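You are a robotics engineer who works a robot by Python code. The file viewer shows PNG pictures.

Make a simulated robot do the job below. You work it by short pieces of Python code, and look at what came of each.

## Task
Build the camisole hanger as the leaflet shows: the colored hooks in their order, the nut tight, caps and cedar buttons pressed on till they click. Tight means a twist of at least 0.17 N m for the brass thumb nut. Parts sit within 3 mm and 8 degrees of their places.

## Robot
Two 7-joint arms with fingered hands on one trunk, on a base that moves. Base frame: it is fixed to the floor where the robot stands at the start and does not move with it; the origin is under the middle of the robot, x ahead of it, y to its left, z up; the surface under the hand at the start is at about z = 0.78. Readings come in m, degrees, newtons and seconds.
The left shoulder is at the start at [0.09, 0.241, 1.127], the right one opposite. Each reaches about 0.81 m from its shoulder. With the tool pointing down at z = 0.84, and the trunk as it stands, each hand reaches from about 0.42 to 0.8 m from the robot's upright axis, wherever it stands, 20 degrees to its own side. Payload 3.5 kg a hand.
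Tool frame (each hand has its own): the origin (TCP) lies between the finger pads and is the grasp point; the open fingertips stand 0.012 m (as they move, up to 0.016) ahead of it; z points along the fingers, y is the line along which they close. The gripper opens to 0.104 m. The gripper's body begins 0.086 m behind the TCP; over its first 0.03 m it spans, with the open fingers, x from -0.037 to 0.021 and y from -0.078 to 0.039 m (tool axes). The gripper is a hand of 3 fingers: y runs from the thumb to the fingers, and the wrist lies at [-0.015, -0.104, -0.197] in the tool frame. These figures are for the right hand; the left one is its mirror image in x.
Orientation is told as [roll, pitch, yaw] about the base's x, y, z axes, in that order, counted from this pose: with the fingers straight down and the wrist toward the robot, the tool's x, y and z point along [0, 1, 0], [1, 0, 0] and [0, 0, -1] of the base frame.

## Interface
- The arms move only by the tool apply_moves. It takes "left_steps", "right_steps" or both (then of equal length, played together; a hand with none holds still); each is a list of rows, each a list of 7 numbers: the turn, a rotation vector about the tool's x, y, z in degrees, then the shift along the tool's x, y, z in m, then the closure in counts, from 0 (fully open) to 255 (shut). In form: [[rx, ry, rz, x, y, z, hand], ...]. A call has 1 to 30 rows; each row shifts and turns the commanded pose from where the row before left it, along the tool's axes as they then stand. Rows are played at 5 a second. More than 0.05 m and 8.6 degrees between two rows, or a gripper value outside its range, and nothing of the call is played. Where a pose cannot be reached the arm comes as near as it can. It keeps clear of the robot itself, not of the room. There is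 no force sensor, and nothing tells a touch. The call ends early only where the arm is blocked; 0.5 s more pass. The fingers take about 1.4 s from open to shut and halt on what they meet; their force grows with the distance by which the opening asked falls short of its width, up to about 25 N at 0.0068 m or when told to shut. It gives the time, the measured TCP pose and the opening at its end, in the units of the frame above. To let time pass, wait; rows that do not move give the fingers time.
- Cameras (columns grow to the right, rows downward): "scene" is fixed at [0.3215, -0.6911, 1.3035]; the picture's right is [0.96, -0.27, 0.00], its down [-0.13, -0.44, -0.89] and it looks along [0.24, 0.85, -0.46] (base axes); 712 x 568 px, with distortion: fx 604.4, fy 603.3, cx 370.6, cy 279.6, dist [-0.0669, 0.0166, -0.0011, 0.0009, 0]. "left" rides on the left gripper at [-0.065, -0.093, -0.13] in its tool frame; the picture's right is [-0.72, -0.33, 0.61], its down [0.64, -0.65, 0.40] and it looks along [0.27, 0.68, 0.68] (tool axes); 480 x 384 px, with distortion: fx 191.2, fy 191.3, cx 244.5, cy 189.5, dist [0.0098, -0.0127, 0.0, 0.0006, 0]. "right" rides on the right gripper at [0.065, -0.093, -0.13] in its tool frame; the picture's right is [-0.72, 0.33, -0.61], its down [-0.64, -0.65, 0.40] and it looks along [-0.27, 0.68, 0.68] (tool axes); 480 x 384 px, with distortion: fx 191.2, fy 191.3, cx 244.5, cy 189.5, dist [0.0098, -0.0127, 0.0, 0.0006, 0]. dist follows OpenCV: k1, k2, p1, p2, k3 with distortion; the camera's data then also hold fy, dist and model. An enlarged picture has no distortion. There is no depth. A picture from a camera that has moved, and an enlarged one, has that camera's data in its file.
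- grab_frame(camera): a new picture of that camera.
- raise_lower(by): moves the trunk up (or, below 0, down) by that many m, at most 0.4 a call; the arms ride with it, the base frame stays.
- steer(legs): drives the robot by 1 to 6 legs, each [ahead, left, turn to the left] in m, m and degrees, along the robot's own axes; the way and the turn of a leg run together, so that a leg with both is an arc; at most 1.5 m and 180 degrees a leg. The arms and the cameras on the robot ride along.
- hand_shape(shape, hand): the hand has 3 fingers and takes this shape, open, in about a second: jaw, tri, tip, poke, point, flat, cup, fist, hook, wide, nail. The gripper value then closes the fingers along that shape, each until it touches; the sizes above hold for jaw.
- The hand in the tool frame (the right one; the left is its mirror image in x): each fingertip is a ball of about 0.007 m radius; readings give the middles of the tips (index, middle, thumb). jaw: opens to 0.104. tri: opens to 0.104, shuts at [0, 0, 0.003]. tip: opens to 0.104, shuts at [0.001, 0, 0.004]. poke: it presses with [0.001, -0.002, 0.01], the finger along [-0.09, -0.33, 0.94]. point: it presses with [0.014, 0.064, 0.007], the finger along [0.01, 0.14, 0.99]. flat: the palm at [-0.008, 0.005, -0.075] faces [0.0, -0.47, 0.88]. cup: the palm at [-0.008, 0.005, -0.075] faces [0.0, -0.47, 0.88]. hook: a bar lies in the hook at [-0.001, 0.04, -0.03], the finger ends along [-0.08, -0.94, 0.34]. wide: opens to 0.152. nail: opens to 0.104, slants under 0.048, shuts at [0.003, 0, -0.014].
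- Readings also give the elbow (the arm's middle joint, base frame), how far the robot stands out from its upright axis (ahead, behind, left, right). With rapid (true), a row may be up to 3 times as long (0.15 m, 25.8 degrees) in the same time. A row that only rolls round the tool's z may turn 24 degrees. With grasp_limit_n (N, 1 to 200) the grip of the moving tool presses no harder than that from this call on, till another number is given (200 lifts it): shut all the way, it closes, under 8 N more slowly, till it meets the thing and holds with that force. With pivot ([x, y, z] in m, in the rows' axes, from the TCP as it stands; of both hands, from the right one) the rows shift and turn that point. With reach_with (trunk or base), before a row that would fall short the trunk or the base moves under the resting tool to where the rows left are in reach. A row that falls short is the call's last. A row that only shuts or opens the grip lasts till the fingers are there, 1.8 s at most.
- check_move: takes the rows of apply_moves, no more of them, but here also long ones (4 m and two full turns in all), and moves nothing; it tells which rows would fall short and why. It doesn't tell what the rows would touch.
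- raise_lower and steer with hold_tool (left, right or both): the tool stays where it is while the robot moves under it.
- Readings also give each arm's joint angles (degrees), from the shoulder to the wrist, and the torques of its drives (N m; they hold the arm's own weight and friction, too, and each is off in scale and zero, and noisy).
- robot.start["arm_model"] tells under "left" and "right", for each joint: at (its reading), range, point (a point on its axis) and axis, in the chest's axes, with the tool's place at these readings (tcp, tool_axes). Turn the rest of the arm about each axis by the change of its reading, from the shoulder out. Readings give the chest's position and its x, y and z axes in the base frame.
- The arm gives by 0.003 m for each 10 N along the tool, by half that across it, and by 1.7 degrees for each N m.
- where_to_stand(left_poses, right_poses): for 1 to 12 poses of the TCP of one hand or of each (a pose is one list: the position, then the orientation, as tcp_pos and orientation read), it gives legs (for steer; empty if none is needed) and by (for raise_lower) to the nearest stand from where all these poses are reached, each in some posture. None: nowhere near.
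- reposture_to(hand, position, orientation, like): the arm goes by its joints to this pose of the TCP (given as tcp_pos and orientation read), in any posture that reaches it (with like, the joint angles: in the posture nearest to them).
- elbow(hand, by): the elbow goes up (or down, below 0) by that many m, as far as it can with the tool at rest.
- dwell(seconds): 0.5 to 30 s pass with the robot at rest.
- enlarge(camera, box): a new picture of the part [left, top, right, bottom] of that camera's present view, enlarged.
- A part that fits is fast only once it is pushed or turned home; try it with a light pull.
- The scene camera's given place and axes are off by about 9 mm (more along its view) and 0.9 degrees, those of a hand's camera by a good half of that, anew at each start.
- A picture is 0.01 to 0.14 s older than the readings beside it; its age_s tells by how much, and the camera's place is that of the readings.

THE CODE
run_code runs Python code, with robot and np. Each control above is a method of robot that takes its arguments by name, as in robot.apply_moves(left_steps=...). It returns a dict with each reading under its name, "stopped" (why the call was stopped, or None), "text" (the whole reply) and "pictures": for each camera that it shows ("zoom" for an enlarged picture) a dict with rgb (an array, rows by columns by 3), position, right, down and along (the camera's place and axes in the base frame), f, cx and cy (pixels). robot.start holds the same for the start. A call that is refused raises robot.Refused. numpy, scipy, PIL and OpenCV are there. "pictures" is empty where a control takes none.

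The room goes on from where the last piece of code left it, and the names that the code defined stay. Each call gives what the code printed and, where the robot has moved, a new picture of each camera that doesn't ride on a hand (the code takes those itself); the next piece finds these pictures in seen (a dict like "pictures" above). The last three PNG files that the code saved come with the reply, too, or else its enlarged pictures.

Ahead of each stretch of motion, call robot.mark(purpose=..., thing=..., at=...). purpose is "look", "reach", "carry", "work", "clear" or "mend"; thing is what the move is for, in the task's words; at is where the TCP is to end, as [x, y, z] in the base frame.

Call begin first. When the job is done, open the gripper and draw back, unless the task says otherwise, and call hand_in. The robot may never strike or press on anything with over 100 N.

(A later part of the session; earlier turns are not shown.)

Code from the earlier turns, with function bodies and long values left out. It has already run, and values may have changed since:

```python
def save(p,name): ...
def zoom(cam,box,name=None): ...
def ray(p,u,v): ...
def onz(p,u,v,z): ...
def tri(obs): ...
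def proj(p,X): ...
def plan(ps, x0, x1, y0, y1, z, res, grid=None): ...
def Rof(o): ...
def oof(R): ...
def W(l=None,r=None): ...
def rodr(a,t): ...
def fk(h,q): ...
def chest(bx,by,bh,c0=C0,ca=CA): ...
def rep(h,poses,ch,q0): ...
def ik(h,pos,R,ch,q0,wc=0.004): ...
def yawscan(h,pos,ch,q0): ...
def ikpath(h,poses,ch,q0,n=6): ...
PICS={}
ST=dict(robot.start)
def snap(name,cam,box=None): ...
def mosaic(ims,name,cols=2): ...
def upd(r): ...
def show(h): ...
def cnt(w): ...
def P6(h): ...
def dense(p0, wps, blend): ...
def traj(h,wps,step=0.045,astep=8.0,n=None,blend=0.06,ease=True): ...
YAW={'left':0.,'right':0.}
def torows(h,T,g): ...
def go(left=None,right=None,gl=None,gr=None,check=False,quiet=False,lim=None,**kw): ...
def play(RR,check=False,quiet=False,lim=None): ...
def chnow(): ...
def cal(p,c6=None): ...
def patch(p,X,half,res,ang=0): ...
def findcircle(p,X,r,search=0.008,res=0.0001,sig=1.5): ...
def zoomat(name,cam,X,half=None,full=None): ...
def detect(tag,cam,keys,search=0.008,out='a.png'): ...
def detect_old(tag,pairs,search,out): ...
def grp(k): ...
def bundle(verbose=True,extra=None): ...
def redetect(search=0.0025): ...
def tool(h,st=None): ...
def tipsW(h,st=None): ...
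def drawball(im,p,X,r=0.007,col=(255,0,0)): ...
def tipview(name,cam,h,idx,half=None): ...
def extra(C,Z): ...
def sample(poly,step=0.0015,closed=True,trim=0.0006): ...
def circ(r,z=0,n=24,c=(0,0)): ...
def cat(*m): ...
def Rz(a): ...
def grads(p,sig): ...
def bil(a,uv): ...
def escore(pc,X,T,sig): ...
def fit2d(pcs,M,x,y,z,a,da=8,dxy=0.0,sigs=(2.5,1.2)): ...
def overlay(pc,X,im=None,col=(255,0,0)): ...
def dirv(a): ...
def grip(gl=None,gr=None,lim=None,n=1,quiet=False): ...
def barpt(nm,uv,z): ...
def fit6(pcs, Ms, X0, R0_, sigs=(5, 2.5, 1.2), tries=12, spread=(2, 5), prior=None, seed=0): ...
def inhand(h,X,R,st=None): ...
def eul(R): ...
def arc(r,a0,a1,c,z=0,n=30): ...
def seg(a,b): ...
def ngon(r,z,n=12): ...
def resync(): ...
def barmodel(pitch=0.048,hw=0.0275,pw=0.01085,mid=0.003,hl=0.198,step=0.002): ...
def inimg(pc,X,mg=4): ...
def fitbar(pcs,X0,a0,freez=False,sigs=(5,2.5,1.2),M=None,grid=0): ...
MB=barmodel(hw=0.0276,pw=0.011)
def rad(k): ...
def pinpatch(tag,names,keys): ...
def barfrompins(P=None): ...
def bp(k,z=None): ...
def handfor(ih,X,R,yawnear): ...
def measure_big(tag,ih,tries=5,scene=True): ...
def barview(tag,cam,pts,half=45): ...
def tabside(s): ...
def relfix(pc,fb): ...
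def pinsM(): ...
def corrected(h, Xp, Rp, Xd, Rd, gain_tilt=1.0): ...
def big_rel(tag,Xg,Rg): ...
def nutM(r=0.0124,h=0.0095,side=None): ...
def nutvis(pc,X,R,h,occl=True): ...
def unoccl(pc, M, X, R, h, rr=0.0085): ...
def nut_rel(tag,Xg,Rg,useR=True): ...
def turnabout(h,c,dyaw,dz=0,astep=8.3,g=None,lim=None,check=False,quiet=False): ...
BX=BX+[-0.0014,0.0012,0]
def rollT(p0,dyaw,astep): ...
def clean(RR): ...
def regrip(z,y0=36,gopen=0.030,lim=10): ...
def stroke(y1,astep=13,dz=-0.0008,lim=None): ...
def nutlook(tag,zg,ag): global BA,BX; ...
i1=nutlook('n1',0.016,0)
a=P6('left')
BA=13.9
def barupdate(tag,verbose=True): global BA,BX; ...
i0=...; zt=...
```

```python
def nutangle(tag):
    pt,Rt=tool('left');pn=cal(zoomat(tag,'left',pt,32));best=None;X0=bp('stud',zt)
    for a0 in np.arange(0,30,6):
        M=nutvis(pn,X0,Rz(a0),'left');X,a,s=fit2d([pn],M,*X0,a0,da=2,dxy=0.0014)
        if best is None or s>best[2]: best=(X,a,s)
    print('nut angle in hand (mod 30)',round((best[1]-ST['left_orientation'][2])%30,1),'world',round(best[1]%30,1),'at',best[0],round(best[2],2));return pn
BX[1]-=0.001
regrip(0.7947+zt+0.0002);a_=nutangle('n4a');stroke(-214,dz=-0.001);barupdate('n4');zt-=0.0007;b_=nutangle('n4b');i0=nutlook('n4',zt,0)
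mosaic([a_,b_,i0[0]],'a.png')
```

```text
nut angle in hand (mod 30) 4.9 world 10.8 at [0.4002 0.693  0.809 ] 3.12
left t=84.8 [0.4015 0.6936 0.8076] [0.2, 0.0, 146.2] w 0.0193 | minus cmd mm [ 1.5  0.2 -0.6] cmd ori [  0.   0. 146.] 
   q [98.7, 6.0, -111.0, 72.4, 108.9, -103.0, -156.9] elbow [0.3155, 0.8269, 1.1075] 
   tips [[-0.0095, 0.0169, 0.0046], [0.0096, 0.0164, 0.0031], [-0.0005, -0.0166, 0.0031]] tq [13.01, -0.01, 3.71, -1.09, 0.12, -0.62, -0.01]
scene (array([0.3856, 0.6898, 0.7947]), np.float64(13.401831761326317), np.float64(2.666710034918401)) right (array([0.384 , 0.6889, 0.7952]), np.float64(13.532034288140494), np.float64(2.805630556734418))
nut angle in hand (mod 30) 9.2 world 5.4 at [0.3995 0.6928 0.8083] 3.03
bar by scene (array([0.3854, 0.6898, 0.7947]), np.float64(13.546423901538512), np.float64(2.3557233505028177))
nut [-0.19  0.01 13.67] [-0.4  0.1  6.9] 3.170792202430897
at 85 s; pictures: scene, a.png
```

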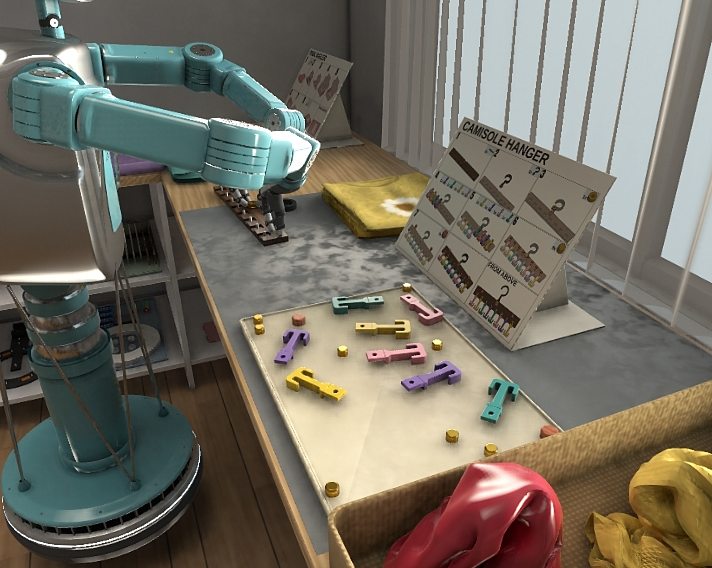

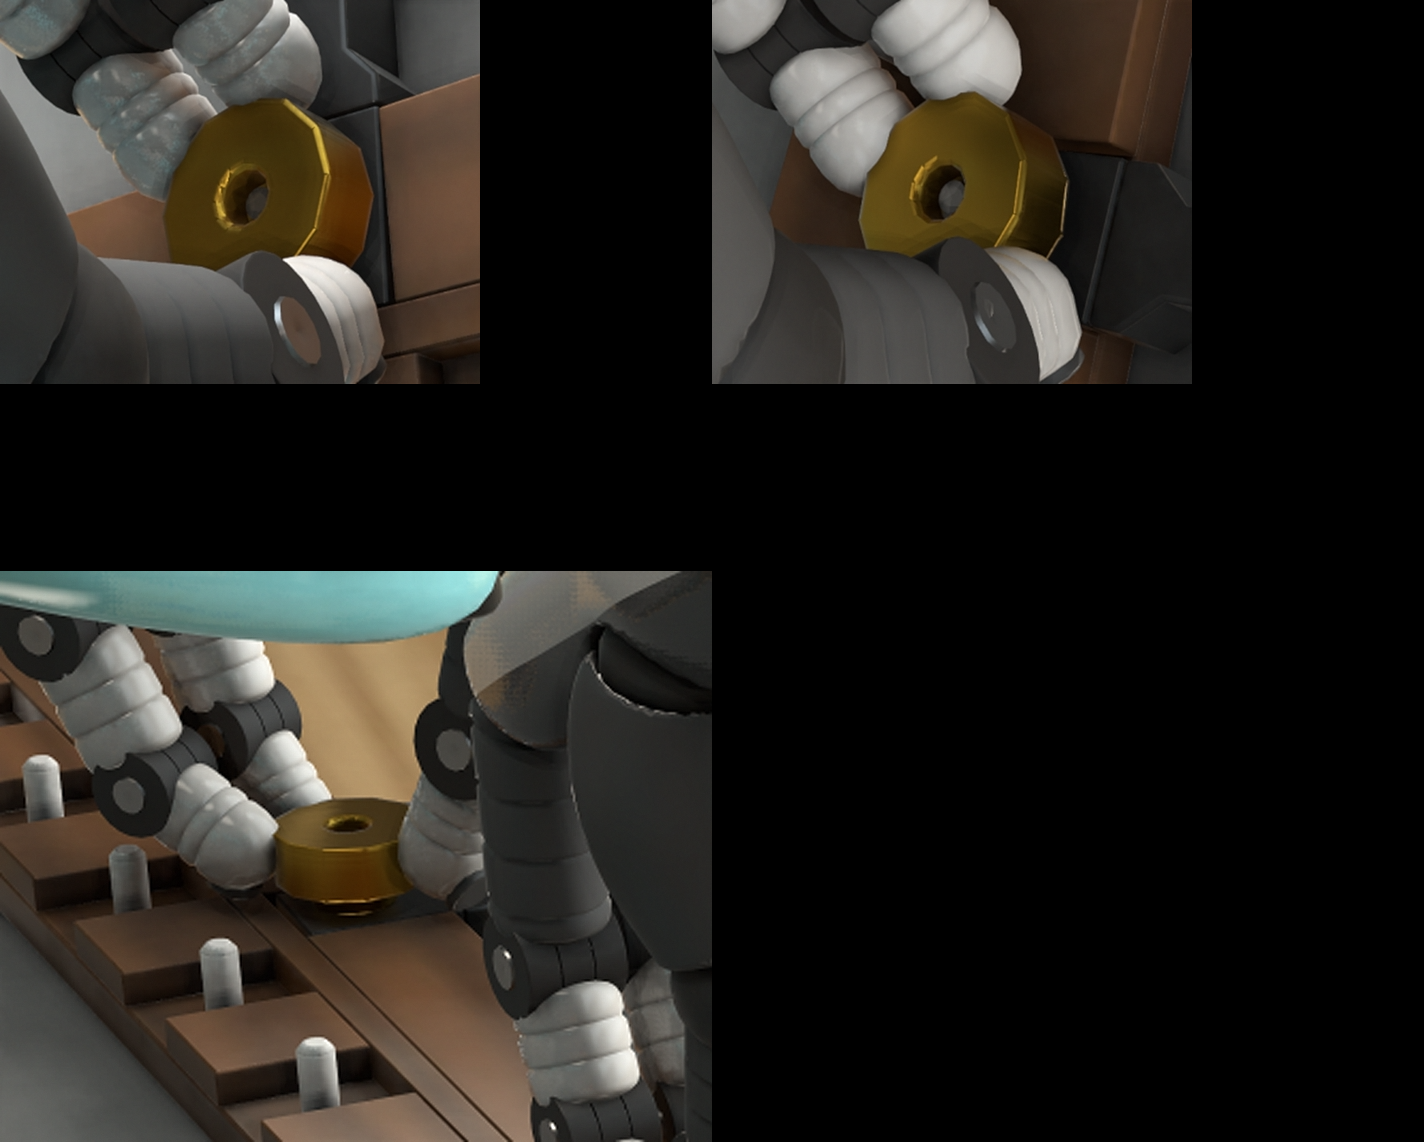

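```python
BX[1]-=0.0008
regrip(0.7947+zt+0.0003);a_=nutangle('n5a');stroke(-214,dz=-0.0008);barupdate('n5');zt-=0.0007;b_=nutangle('n5b');i0=nutlook('n5',zt,0)
mosaic([a_,b_,i0[0]],'a.png')
```

```text
nut angle in hand (mod 30) 27.6 world 3.6 at [0.4016 0.6943 0.8083] 3.18
left t=95.9 [0.4001 0.6943 0.8066] [0.1, -0.1, 145.9] w 0.0166 | minus cmd mm [ 0.2  1.3 -1.2] cmd ori [  0.   0. 146.] 
   q [98.9, 6.0, -111.5, 72.6, 109.2, -102.7, -157.0] elbow [0.3184, 0.8272, 1.1046] 
   tips [[-0.0083, 0.0145, 0.0043], [0.0092, 0.015, 0.0038], [0.0011, -0.0164, 0.0027]] tq [14.02, 1.18, 3.84, -0.88, 0.02, -0.62, 0.05]
scene (array([0.3858, 0.69  , 0.7947]), np.float64(13.296950896696668), np.float64(2.6647084152858125)) right (array([0.3842, 0.6906, 0.7944]), np.float64(13.438330305183895), np.float64(2.889292176789539))
nut angle in hand (mod 30) 29.8 world 25.7 at [0.4006 0.6937 0.8076] 2.76
bar by scene (array([0.3842, 0.69  , 0.7947]), np.float64(14.272497113450525), np.float64(1.8940939177351002))
nut [ 1.14  0.   12.94] [-0.3 -0.1 -0.6] 2.994811096116435
at 96 s; pictures: scene, a.png
```

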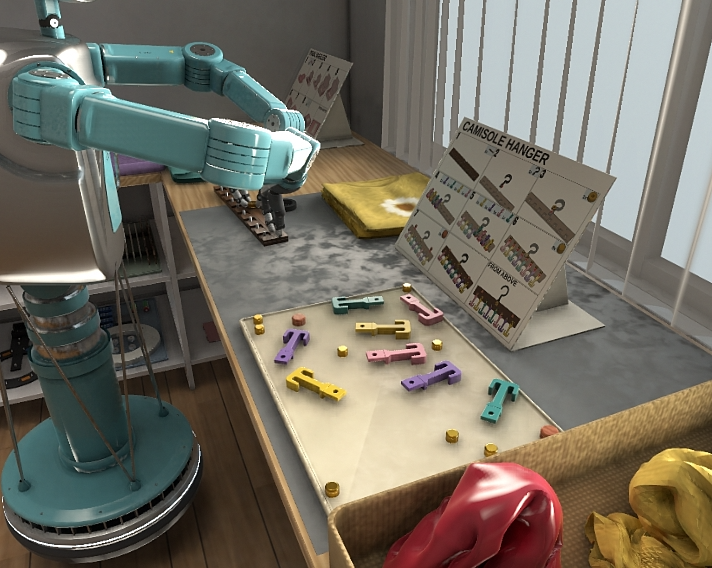

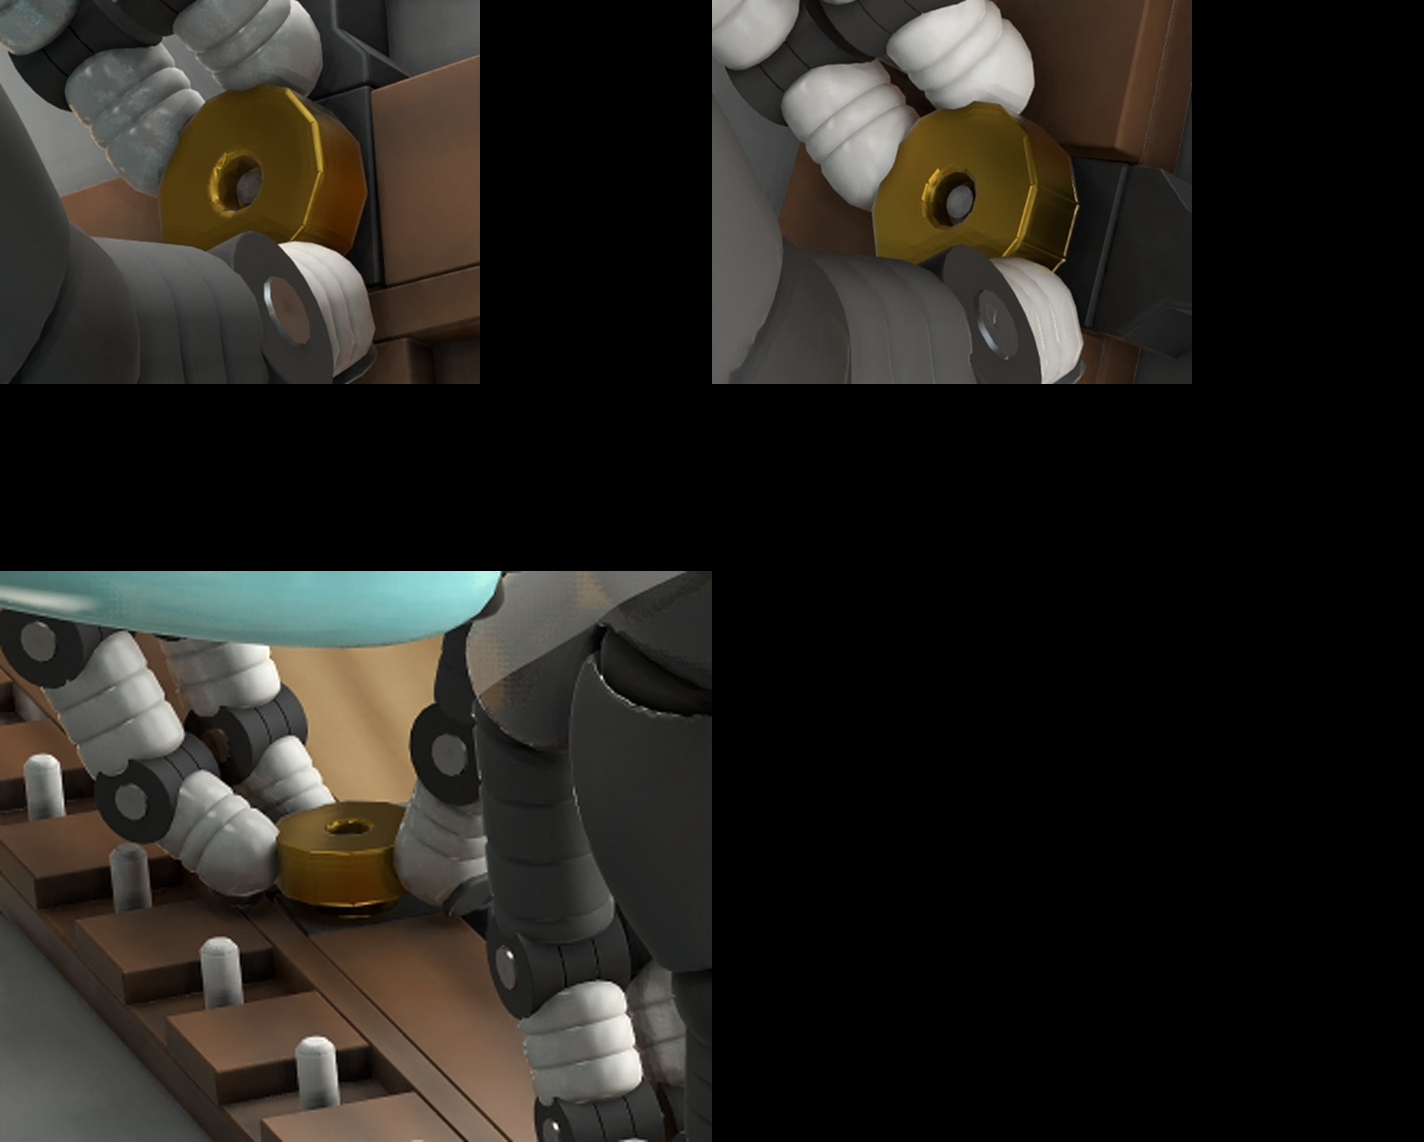

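```python
BX[1]-=0.0008
regrip(0.8080);ims=[nutangle('n6a')];print(ST['left_joint torques'])
def inh_angle(tag):
    pt,Rt=tool('left');pn=cal(zoomat(tag,'left',pt,32));best=None;X0=bp('stud',zt)
    for a0 in np.arange(0,30,6):
        M=nutvis(pn,X0,Rz(a0),'left');X,a,s=fit2d([pn],M,*X0,a0,da=2,dxy=0.0014)
        if best is None or s>best[2]: best=(X,a,s)
    ai=(best[1]-ST['left_orientation'][2])%30;print('in hand',round(ai,1),'world',round(best[1]%30,1),round(best[2],2));return ai,pn
a0,_=inh_angle('n6a')
for y1 in(-39,-114,-189):
    stroke(y1,dz=-0.0002,astep=11);a1,pn=inh_angle('n6_%d'%-y1);ims.append(pn)
    if abs((a1-a0+15)%30-15)>5: break
    a0=a1
i0=nutlook('n6',zt,0);mosaic(ims+[i0[0]],'a.png',cols=3)
```

```text
nut angle in hand (mod 30) 19.1 world 24.8 at [0.4014 0.6931 0.8076] 3.22
[11.35, 0.08, 5.09, 0.37, -0.67, -0.29, 0.0]
in hand 19.3 world 25.0 3.32
left t=104.3 [0.401  0.6928 0.806 ] [0.1, -0.2, -38.9] w 0.017 | minus cmd mm [ 0.9 -0.3 -1.8] cmd ori [  0.   0. -39.] 
   q [100.8, 44.6, -115.5, 121.7, 44.6, -40.2, 52.0] elbow [0.2242, 1.0055, 1.112] 
   tips [[-0.0087, 0.0145, 0.0029], [0.0095, 0.0159, 0.003], [-0.0033, -0.0163, 0.0029]] tq [10.5, 1.31, 5.62, 0.22, -0.42, 0.31, -0.09]
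in hand 0.9 world 22.0 2.66
bar by scene (array([0.3885, 0.6916, 0.7947]), np.float64(12.14500180028887), np.float64(2.8043510527645603))
nut [ 0.36 -0.   12.75] [-0.  -0.  14.5] 2.094353160408995
at 104 s; pictures: scene
```

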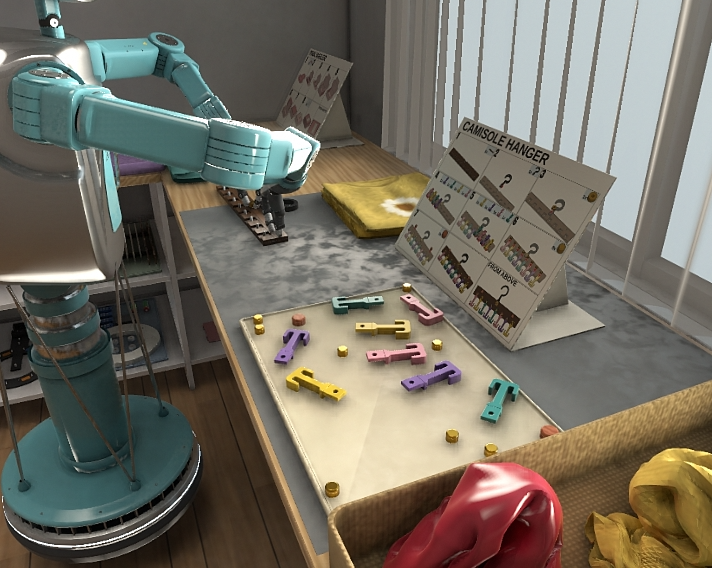

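```python
barupdate('n6');a1,pn=inh_angle('n6x');mosaic([ims[0],pn,i0[0]],'a.png');show('right')
def wrench(h,tq0,st=None):
    st=st or ST;c,ca=chnow();x,Rt,P,A=fk(h,st[h+'_joint angles']);J=np.vstack([(ca@np.cross(A,x-P).T),ca@A.T])
    Wt=1/np.array([.3,.3,.2,.15,.06,.06,.03]);return np.linalg.lstsq(J.T*Wt[:,None],(np.array(st[h+'_joint torques'])-tq0)*Wt,rcond=None)[0],J
print(wrench('left',0)[1][:,4:])
```

```text
scene (array([0.3885, 0.6916, 0.7947]), np.float64(12.182596892605682), np.float64(2.833836997623542)) right (array([0.3874, 0.6918, 0.7945]), np.float64(12.3335627430883), np.float64(2.867927792973353))
in hand 24.2 world 15.3 2.99
right t=104.3 [0.4351 0.515  0.8061] [0.3, 0.2, 103.5] w 0.0115 | minus cmd mm [-1.5  1.1  2.6] cmd ori [  0.    0.  103.7] 
   q [89.2, 38.8, -96.9, 98.0, 105.5, -48.9, -47.4] elbow [0.3538, 0.1734, 1.0715] 
   tips [[0.0062, 0.0119, 0.0043], [-0.0106, 0.0116, 0.004], [-0.0003, -0.0124, 0.0033]] tq [9.88, 2.51, 4.4, -1.26, 0.48, 0.15, -0.01]
[[-0.1456 -0.0203 -0.0128]
 [-0.0298 -0.2067 -0.035 ]
 [-0.0418  0.0742  0.0091]
 [-0.2864 -0.8749 -0.4708]
 [ 0.8847 -0.0852  0.38  ]
 [ 0.3677 -0.4766  0.7962]]
at 104 s; pictures: a.png
```

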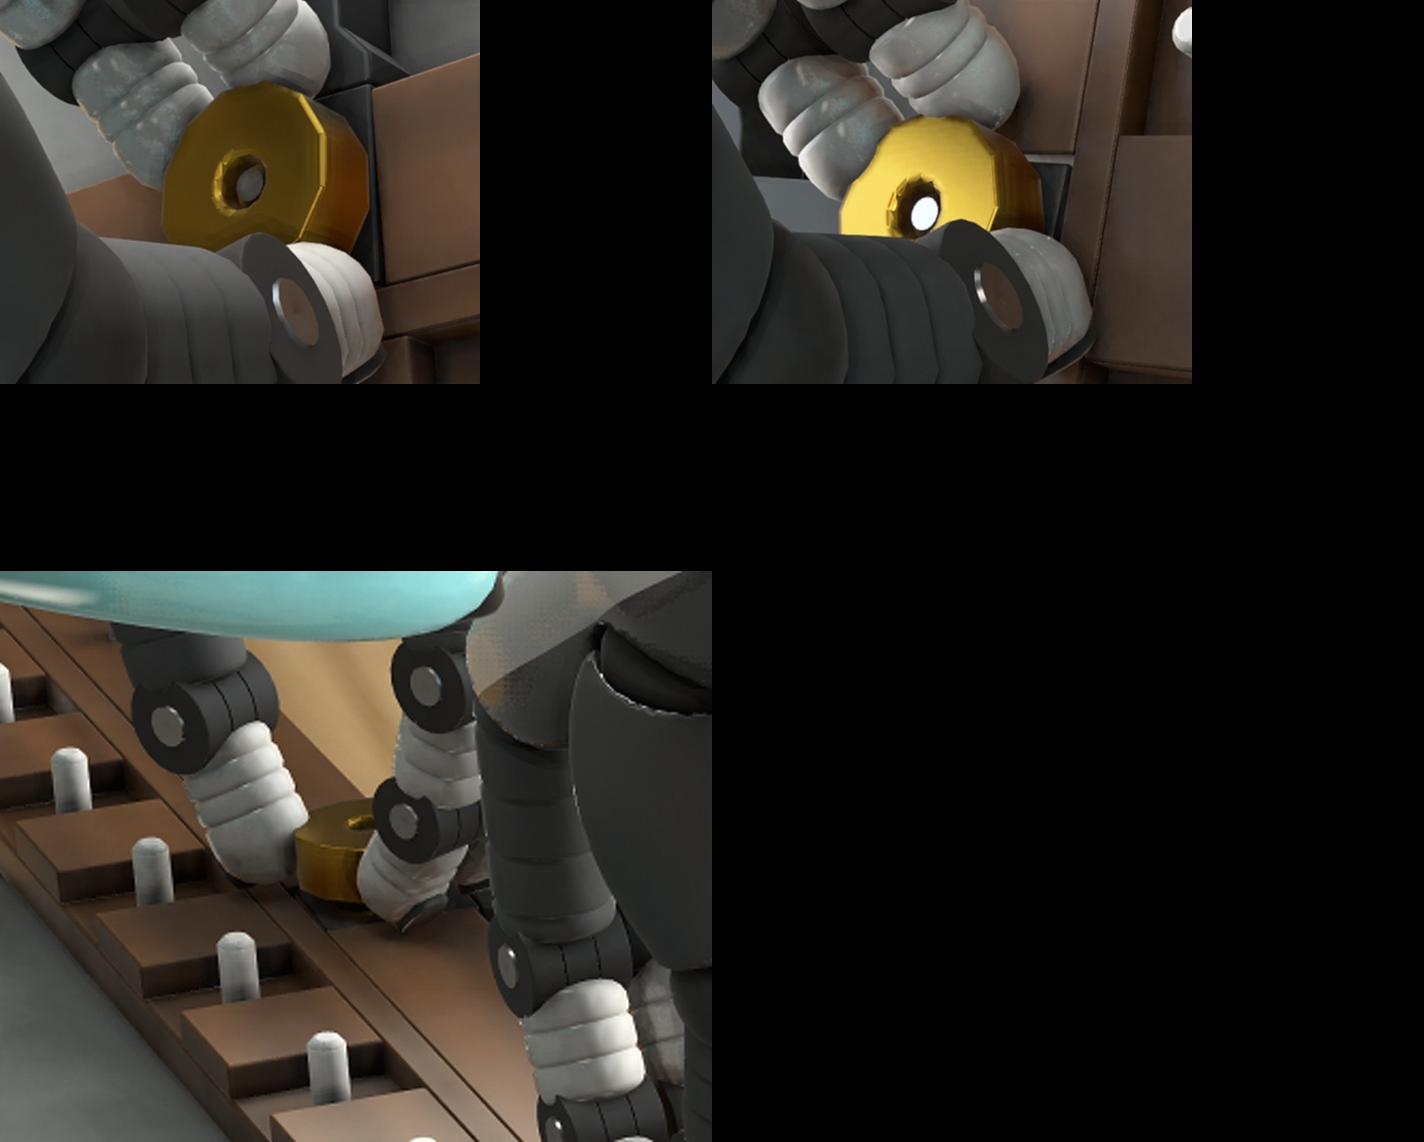

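```python
grip(gl=cnt(0.029),quiet=True);barupdate('n7');c=bp('stud',0);pr_=P6('right');pr_[2]-=0.0025
go(left=[[c[0],c[1]-0.0003,0.8085,0,0,-39]],right=[pr_],n=2)
tqfree=np.array(ST['left_joint torques'])
grip(gl=255,lim=25);a0,p0=inh_angle('n7a')
stroke(-59,astep=5,dz=-0.0005);barupdate('n7');a1,p1=inh_angle('n7b');print('twist ~',(ST['left_joint torques'][6]-tqfree[6])/0.8)
mosaic([p0,p1,zoomat('n7z','scene',bp('stud',0.008),16)],'a.png')
```

```text
scene (array([0.3892, 0.6918, 0.7947]), np.float64(12.109356153898366), np.float64(2.8939592234935287)) right (array([0.3878, 0.6922, 0.7944]), np.float64(12.21768816180796), np.float64(2.9590855631954267))
left t=106.4 [0.4046 0.6951 0.8074] [0.0, -0.2, -38.9] w 0.0293 | minus cmd mm [ 1.  -0.  -1.1] cmd ori [  0.   0. -39.] 
   q [101.3, 44.5, -115.7, 120.8, 45.8, -39.5, 50.9] elbow [0.2239, 1.0064, 1.119] 
   tips [[-0.0081, 0.0209, 0.0039], [0.0088, 0.0218, 0.0038], [0.0003, -0.0233, 0.0037]] tq [11.02, 0.09, 5.32, 0.21, -0.3, 0.5, -0.01]
right t=106.4 [0.4354 0.5154 0.8062] [0.3, 0.2, 103.5] w 0.0106 | minus cmd mm [-1.2  1.5  5.2] cmd ori [  0.    0.  103.7] 
   q [89.2, 38.7, -96.8, 97.9, 105.4, -49.0, -47.4] elbow [0.3513, 0.177, 1.0706] 
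   tips [[0.0062, 0.0119, 0.0043], [-0.0106, 0.0116, 0.004], [-0.0008, -0.0137, 0.0028]] tq [8.86, 3.03, 2.47, -1.32, 0.09, -0.07, -0.01]
left t=107.7 [0.4041 0.695  0.8074] [0.1, -0.2, -39.0] w 0.0164 | minus cmd mm [ 0.5 -0.1 -1.1] cmd ori [  0.   0. -39.] 
   q [101.2, 44.6, -115.7, 120.9, 45.7, -39.5, 50.9] elbow [0.222, 1.0071, 1.1139] 
   tips [[-0.0089, 0.0157, 0.0036], [0.0078, 0.0137, 0.0029], [-0.0011, -0.0175, 0.0034]] tq [11.07, 0.54, 5.72, -0.01, -0.4, 0.57, -0.05]
in hand 24.1 world 15.1 3.0
left t=109.4 [0.404  0.6974 0.8073] [0.0, -0.2, -58.7] w 0.0137 | minus cmd mm [ 0.4  2.3 -0.7] cmd ori [  0.   0. -59.] 
   q [108.6, 42.3, -123.9, 113.9, 75.2, -24.5, 11.1] elbow [0.2308, 0.9993, 1.1406] 
   tips [[-0.0089, 0.0157, 0.0036], [0.0085, 0.0105, 0.0027], [-0.0043, -0.0173, 0.0032]] tq [10.9, -1.01, 5.51, 0.92, 0.03, 0.76, 0.02]
scene (array([0.3871, 0.6912, 0.7947]), np.float64(12.788219608132096), np.float64(2.9249586167598465)) right (array([0.3858, 0.6915, 0.7943]), np.float64(12.781216280014702), np.float64(2.9340102686198533))
in hand 15.1 world 16.4 2.9
twist ~ 0.0375
at 109 s; pictures: scene, a.png
```

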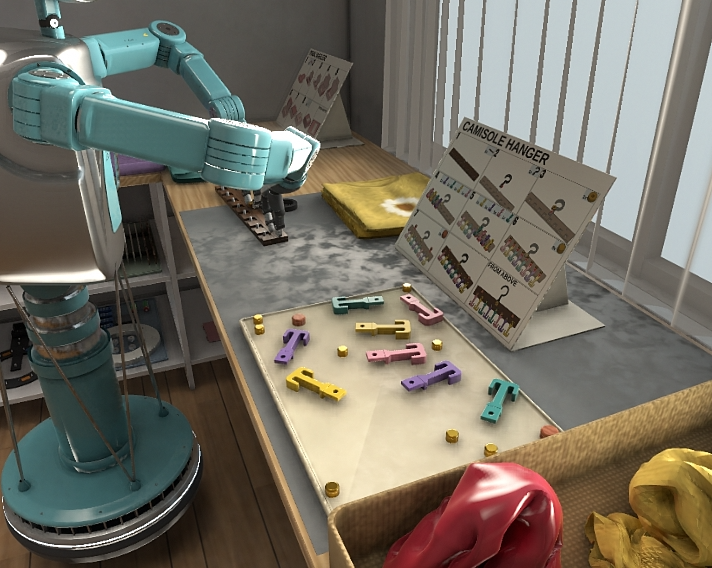

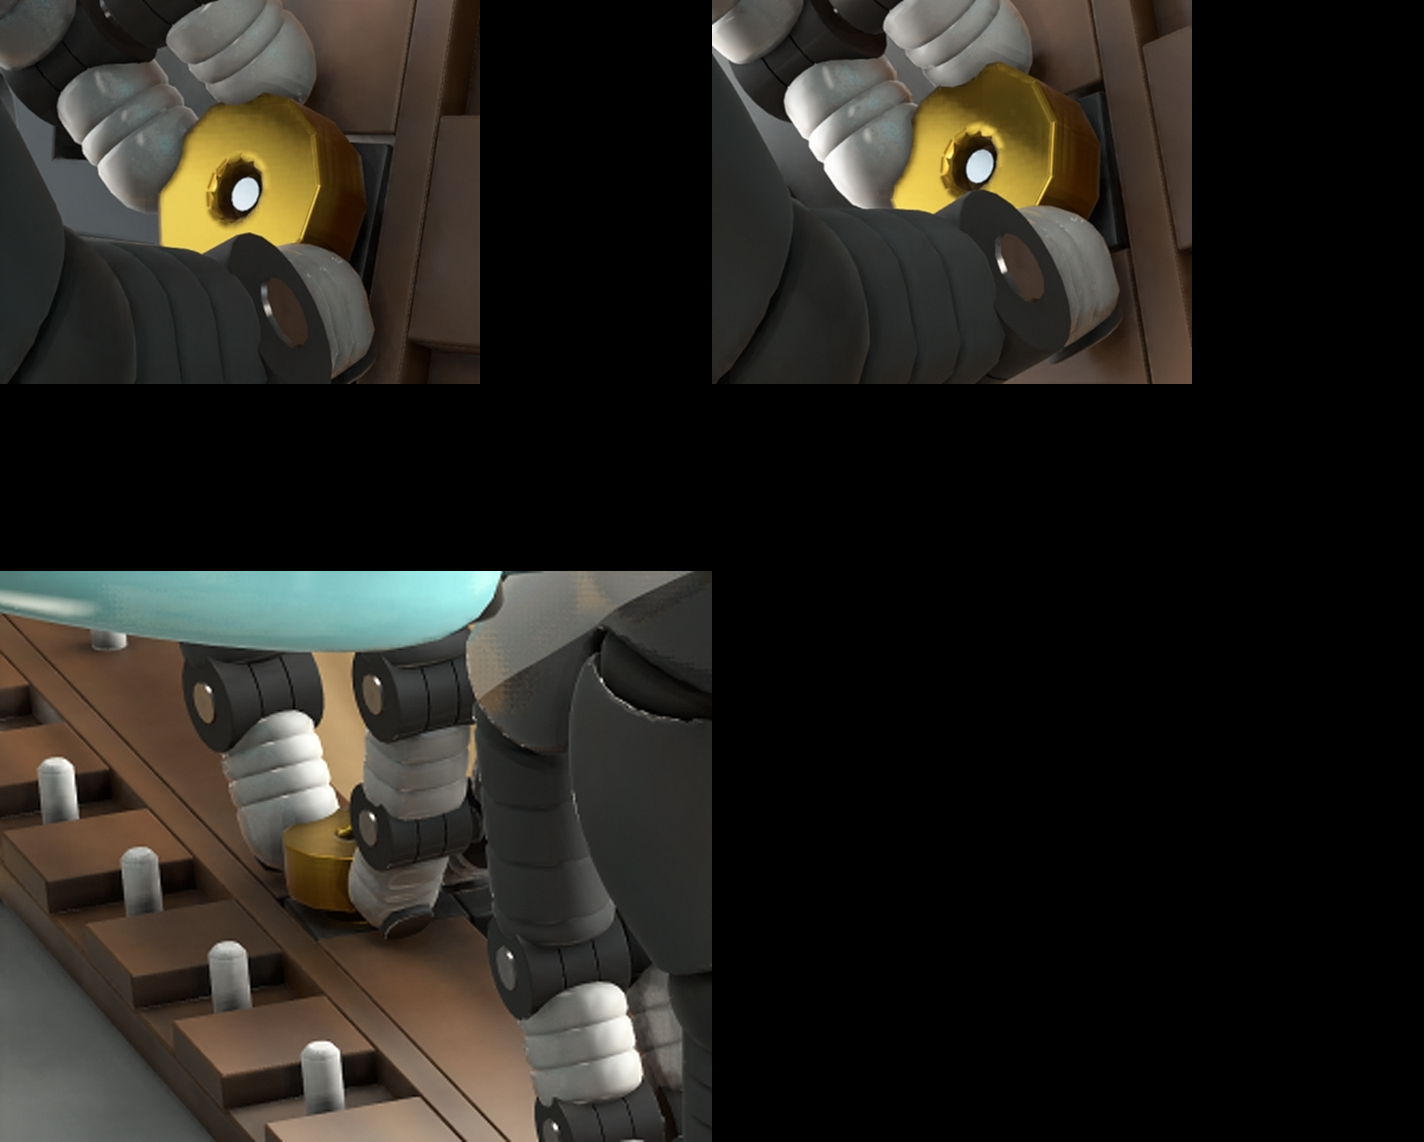

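```python
ims=[]
for y1 in(-71,-83,-95):
    stroke(y1,astep=5,dz=0);a1,p1=inh_angle('n8_%d'%-y1);ims.append(p1)
barupdate('n8');a1,p1=inh_angle('n8x')
mosaic(ims+[p1],'a.png')
```

```text
left t=110.6 [0.4038 0.6955 0.8083] [0.0, -0.4, -70.5] w 0.0137 | minus cmd mm [0.2 0.4 0.3] cmd ori [  0.   0. -71.] 
   q [104.3, 42.7, -118.6, 108.5, 98.4, -28.2, -22.5] elbow [0.2314, 1.0018, 1.128] 
   tips [[-0.0081, 0.0159, 0.0048], [0.0099, 0.0107, 0.0029], [-0.0023, -0.0158, 0.0038]] tq [10.98, 0.27, 5.2, 0.15, 0.19, 0.27, -0.16]
in hand 20.9 world 10.4 2.98
left t=111.8 [0.4035 0.6932 0.8073] [0.0, -0.3, -83.1] w 0.0048 | minus cmd mm [-0.1 -1.9 -0.7] cmd ori [  0.   0. -83.] 
   q [99.0, 41.7, -111.0, 102.7, 111.1, -38.0, -45.9] elbow [0.2373, 0.9939, 1.1102] 
   tips [[-0.0082, 0.0035, 0.0019], [0.0092, 0.0088, 0.0027], [0.0017, 0.0032, -0.0027]] tq [12.25, 1.43, 4.65, -0.25, -0.08, -0.04, -0.02]
in hand 28.8 world 5.7 1.18
left t=113.1 [0.4028 0.6946 0.8074] [0.1, -0.4, -95.0] w 0.0 | minus cmd mm [-0.8 -0.5 -0.6] cmd ori [  0.   0. -95.] 
   q [95.7, 39.3, -105.9, 96.9, 117.4, -47.9, -61.8] elbow [0.2417, 0.9812, 1.0987] 
   tips [[-0.0099, 0.0053, 0.0039], [0.01, 0.002, 0.0023], [-0.0011, 0.0059, -0.0016]] tq [12.13, 1.9, 4.66, -0.74, 0.03, -0.29, 0.03]
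in hand 23.4 world 18.4 1.13
scene (array([0.3808, 0.6889, 0.7947]), np.float64(15.000755552868622), np.float64(2.279068951102068)) right (array([0.3764, 0.7027, 0.7945]), np.float64(15.387571563558664), np.float64(2.697277955400481))
in hand 1.2 world 26.2 1.46
at 113 s; pictures: scene, a.png
```

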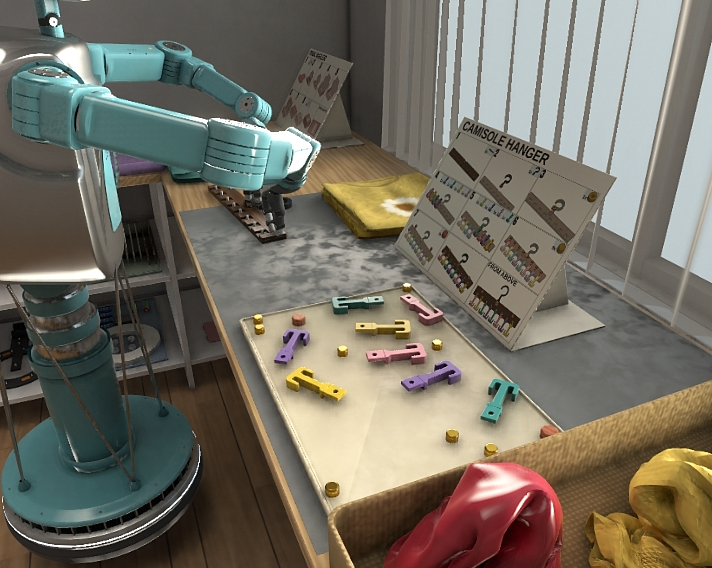

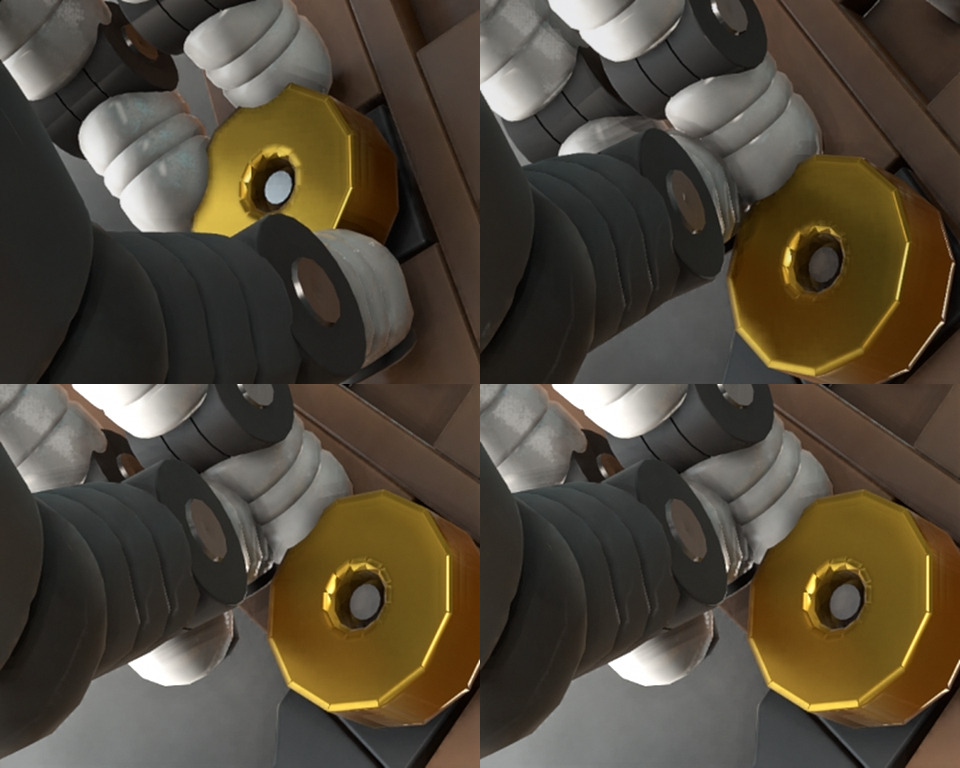

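```python
BX=np.array([0.3772,0.7025,0.7947]);BA=15.3;barupdate('n9')
pn=cal(zoomat('n9n','left',bp('stud',0.0127),32));X0=bp('stud',0.0127)
best=max((fit2d([pn],nutvis(pn,X0,Rz(a0),'left'),*X0,a0,da=2,dxy=0.0021) for a0 in np.arange(0,30,6)),key=lambda b:b[2]);print(best,(best[1]-BA)%30)
show('right');print(Rz(-BA)@(tipsW('right')-BX).T)
mosaic([overlay(pn,nutM()[0]@Rz(best[1]).T+best[0]),zoomat('n9r','right',tool('right')[0],45),zoomat('n9s','scene',BX+Rz(BA)@[0,-0.1,0],40)],'a.png')
```

```text
scene (array([0.3767, 0.7026, 0.7947]), np.float64(15.199225171735328), np.float64(3.006778965911045)) right (array([0.3762, 0.701 , 0.796 ]), np.float64(15.379587038020196), np.float64(2.790338940313601))
(array([0.3921, 0.7079, 0.8074]), np.float64(10.42470281572336), np.float64(3.518906742870532)) 25.225477643988032
right t=113.1 [0.4359 0.5158 0.806 ] [0.3, -0.3, 103.5] w 0.0084 | minus cmd mm [-0.7  1.9  5. ] cmd ori [  0.    0.  103.7] 
   q [88.7, 38.7, -96.6, 97.6, 105.9, -48.7, -48.0] elbow [0.3552, 0.1749, 1.0715] 
   tips [[0.0065, 0.0121, 0.0033], [-0.0106, 0.0116, 0.004], [-0.0008, -0.0137, 0.0028]] tq [8.71, 3.59, 2.56, -1.96, -0.11, -0.4, -0.12]
[[ 0.0021  0.0192  0.0087]
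 [-0.184  -0.185  -0.21  ]
 [ 0.0081  0.0073  0.0084]]
at 113 s; pictures: a.png
```

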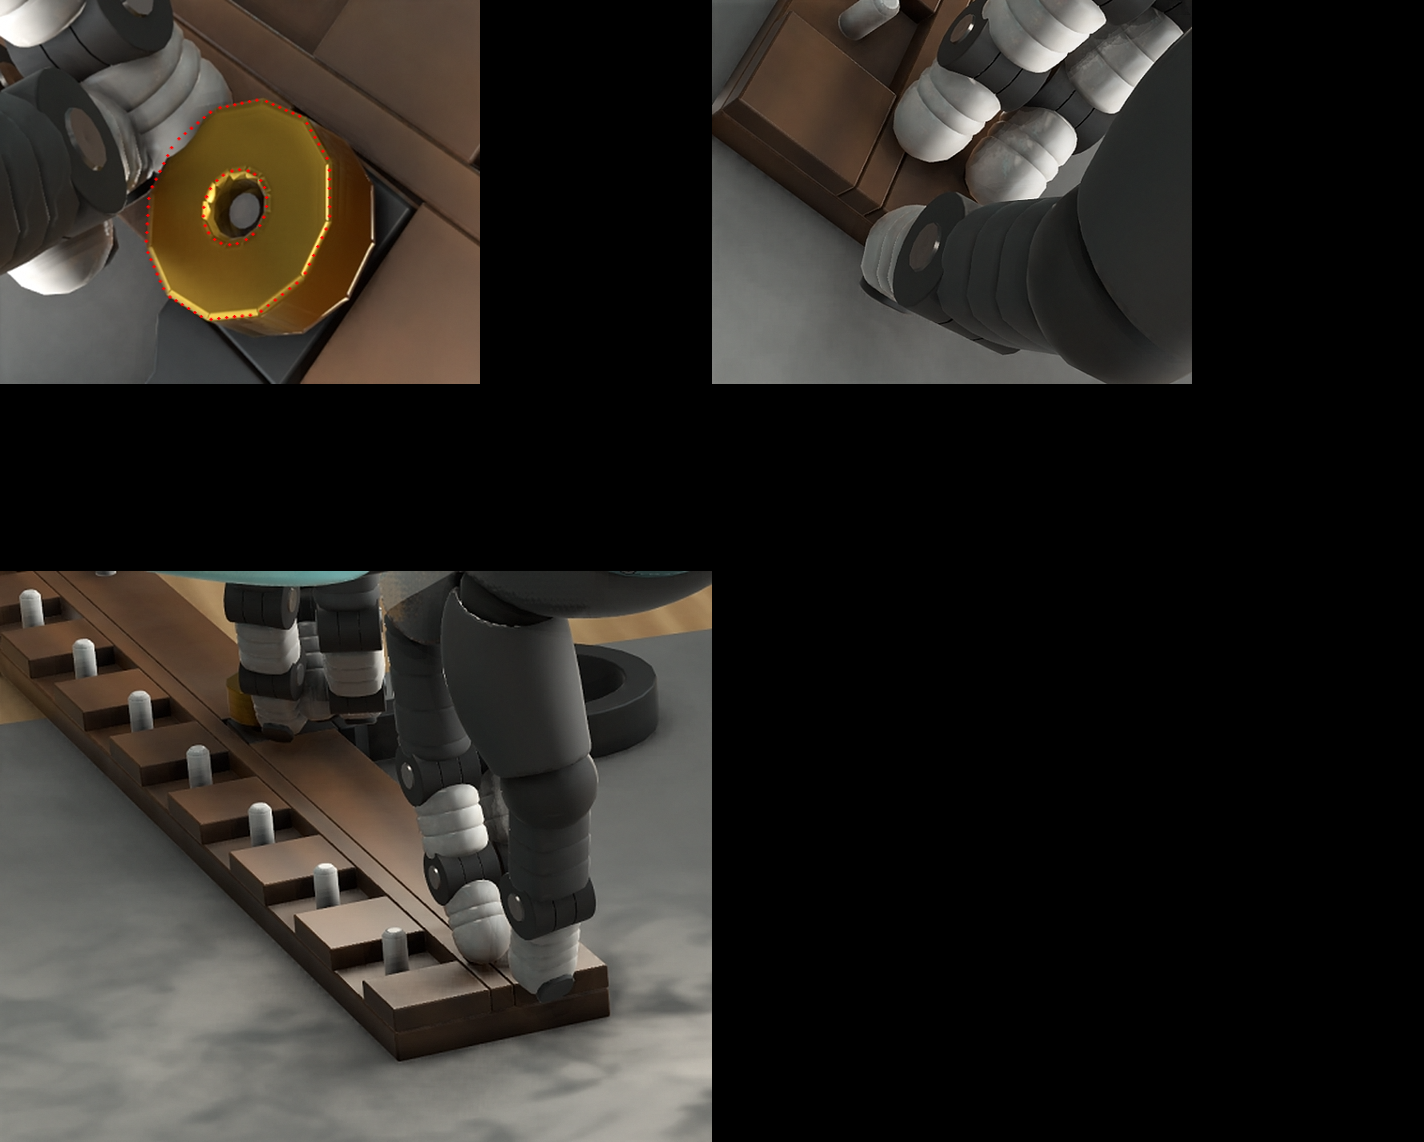

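```python
hp=BX+Rz(BA)@[0,-0.144,0];c=bp('stud',0)
robot.mark(purpose='mend',thing='bar (hold it firmly) and brass thumb nut',at=[float(hp[0]),float(hp[1]),0.7962])
pl=P6('left');pl[5]=YAW['left'];pr_=P6('right')
wl=[[pl[0]+0.001,pl[1]-0.001,0.83,0,0,pl[5]],[c[0],c[1],0.832,0,0,-145]]
wr=[[pr_[0],pr_[1],0.835,0,0,100],[hp[0],hp[1],0.84,0,0,BA],[hp[0],hp[1],0.7964,0,0,BA]]
n=len(traj('right',wr,step=0.02,blend=0.015));print(n)
TL=traj('left',wl,n=n,blend=0.01,step=0.012);TR=traj('right',wr,n=n,step=0.02,blend=0.015)
GL=np.where(TL[:,2]>0.826,cnt(0.031),255);GR=np.interp(np.arange(n),[0,2,n-7],[cnt(0.01),cnt(0.01),cnt(0.074)])
RR={'left':torows('left',TL,GL),'right':torows('right',TR,GR)}
print(np.round(TL[:,[2,5]].T,3),np.round(TR[:,[2,5]].T,3));play(RR,check=True)
```

```text
16
[[   0.81     0.815    0.821    0.826    0.828    0.83     0.83     0.831    0.831    0.831    0.831    0.831    0.832    0.832    0.832    0.832]
 [ -95.     -95.     -95.13   -98.643 -102.799 -106.955 -111.111 -115.267 -119.424 -123.58  -127.736 -131.892 -136.048 -140.204 -143.401 -145.   ]] [[  0.808   0.823   0.832   0.835   0.836   0.837   0.837   0.838   0.838   0.838   0.839   0.838   0.834   0.818   0.804   0.796]
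 [102.914 101.142  93.779  86.271  78.762  71.254  63.745  56.237  48.728  41.22   33.711  26.203  18.694  15.199  15.199  15.199]]
16 rows every row is in reach
left fingertips at the last pose, as now bent (base frame): [[0.382, 0.713, 0.827], [0.396, 0.699, 0.829], [0.386, 0.705, 0.833]]
right fingertips at the last pose, as now bent (base frame): [[0.424, 0.573, 0.793], [0.429, 0.557, 0.793], [0.401, 0.561, 0.794]]
at 113 s; pictures: scene
```

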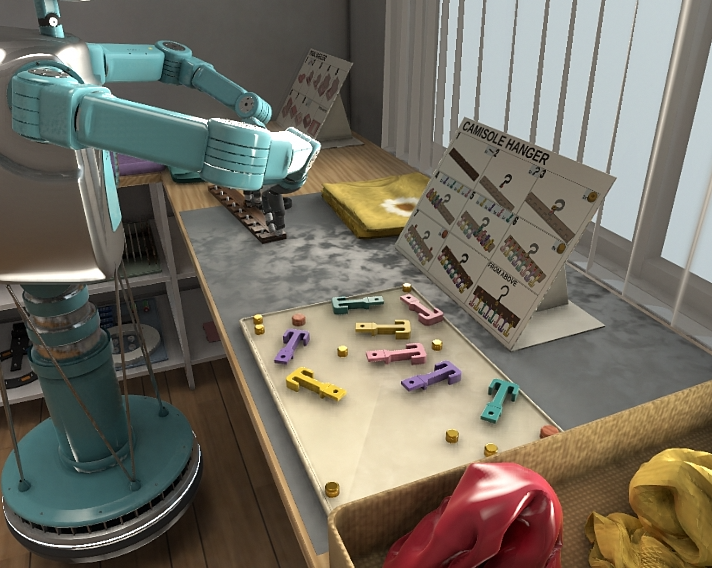

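```python
play(RR);grip(gr=255,lim=18)
def nutabs(tag):
    pn=cal(zoomat(tag,'left',bp('stud',0.0127),32));X0=bp('stud',0.0127)
    best=max((fit2d([pn],nutvis(pn,X0,Rz(a0),'left'),*X0,a0,da=2,dxy=0.0028) for a0 in np.arange(0,30,6)),key=lambda b:b[2])
    print('nut at',best[0],'in hand',np.round(inhand('left',best[0],np.eye(3))[0]*1000,1),'angle to bar',round((best[1]-BA+15)%30-15,1),'score',round(best[2],2));return best,overlay(pn,nutM()[0]@Rz(best[1]).T+best[0])
fs=fitbar([cal(zoomat('n10s','scene',BX+Rz(BA)@[0,0.0,0],45))],BX,BA,grid=3);print(fs);BX=fs[0]+[-0.0003,0.0003,0];BA=fs[1]
b_,im=nutabs('n10n')
mosaic([im,zoomat('n10r','right',tool('right')[0],70),overlay(cal(PICS['n10s']),MB[0]@Rz(BA).T+BX)],'a.png')
```

```text
left t=116.9 [0.3919 0.7087 0.8316] [0.1, -0.3, -145.4] w 0.0304 | minus cmd mm [ 1.   1.7 -0.4] cmd ori [   0.    0. -145.] 
   q [96.8, 26.8, -102.4, 80.8, 125.3, -83.3, -105.7] elbow [0.282, 0.93, 1.099] 
   tips [[-0.0089, 0.0225, 0.0037], [0.0091, 0.0214, 0.0041], [0.0009, -0.0231, 0.003]] tq [13.12, -0.02, 5.26, -0.67, 0.4, -0.06, 0.01]
right t=116.9 [0.413  0.5642 0.7986] [0.1, -0.2, 15.6] w 0.076 | minus cmd mm [-1.2  0.1  2.2] cmd ori [ 0.   0.  15.2] 
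   q [81.9, 23.9, -98.2, 119.3, 29.6, -85.9, 93.1] elbow [0.3667, 0.2479, 1.0268] 
   tips [[0.0063, 0.0447, 0.0041], [-0.0109, 0.0439, 0.0039], [0.0003, -0.0448, 0.0032]] tq [11.27, 1.96, 5.8, 0.28, -0.06, 0.1, 0.09]
right t=119.0 [0.4139 0.5638 0.7975] [0.1, -0.2, 15.6] w 0.0488 | minus cmd mm [-0.3 -0.3  1.1] cmd ori [ 0.   0.  15.2] 
   q [81.9, 23.9, -98.2, 119.2, 29.4, -85.9, 93.1] elbow [0.3647, 0.2466, 1.0275] 
   tips [[0.0057, 0.0311, 0.0042], [-0.0116, 0.032, 0.0049], [-0.0001, -0.0346, 0.0035]] tq [11.07, 1.71, 6.05, 0.47, -0.16, 0.16, 0.14]
(array([0.3755, 0.7062, 0.7947]), np.float64(14.758316355482517), np.float64(2.6588227486733413))
nut at [0.3914 0.7097 0.8074] in hand [-1.3 -0.  24. ] angle to bar -4.3 score 3.56
at 119 s; pictures: scene, a.png
```

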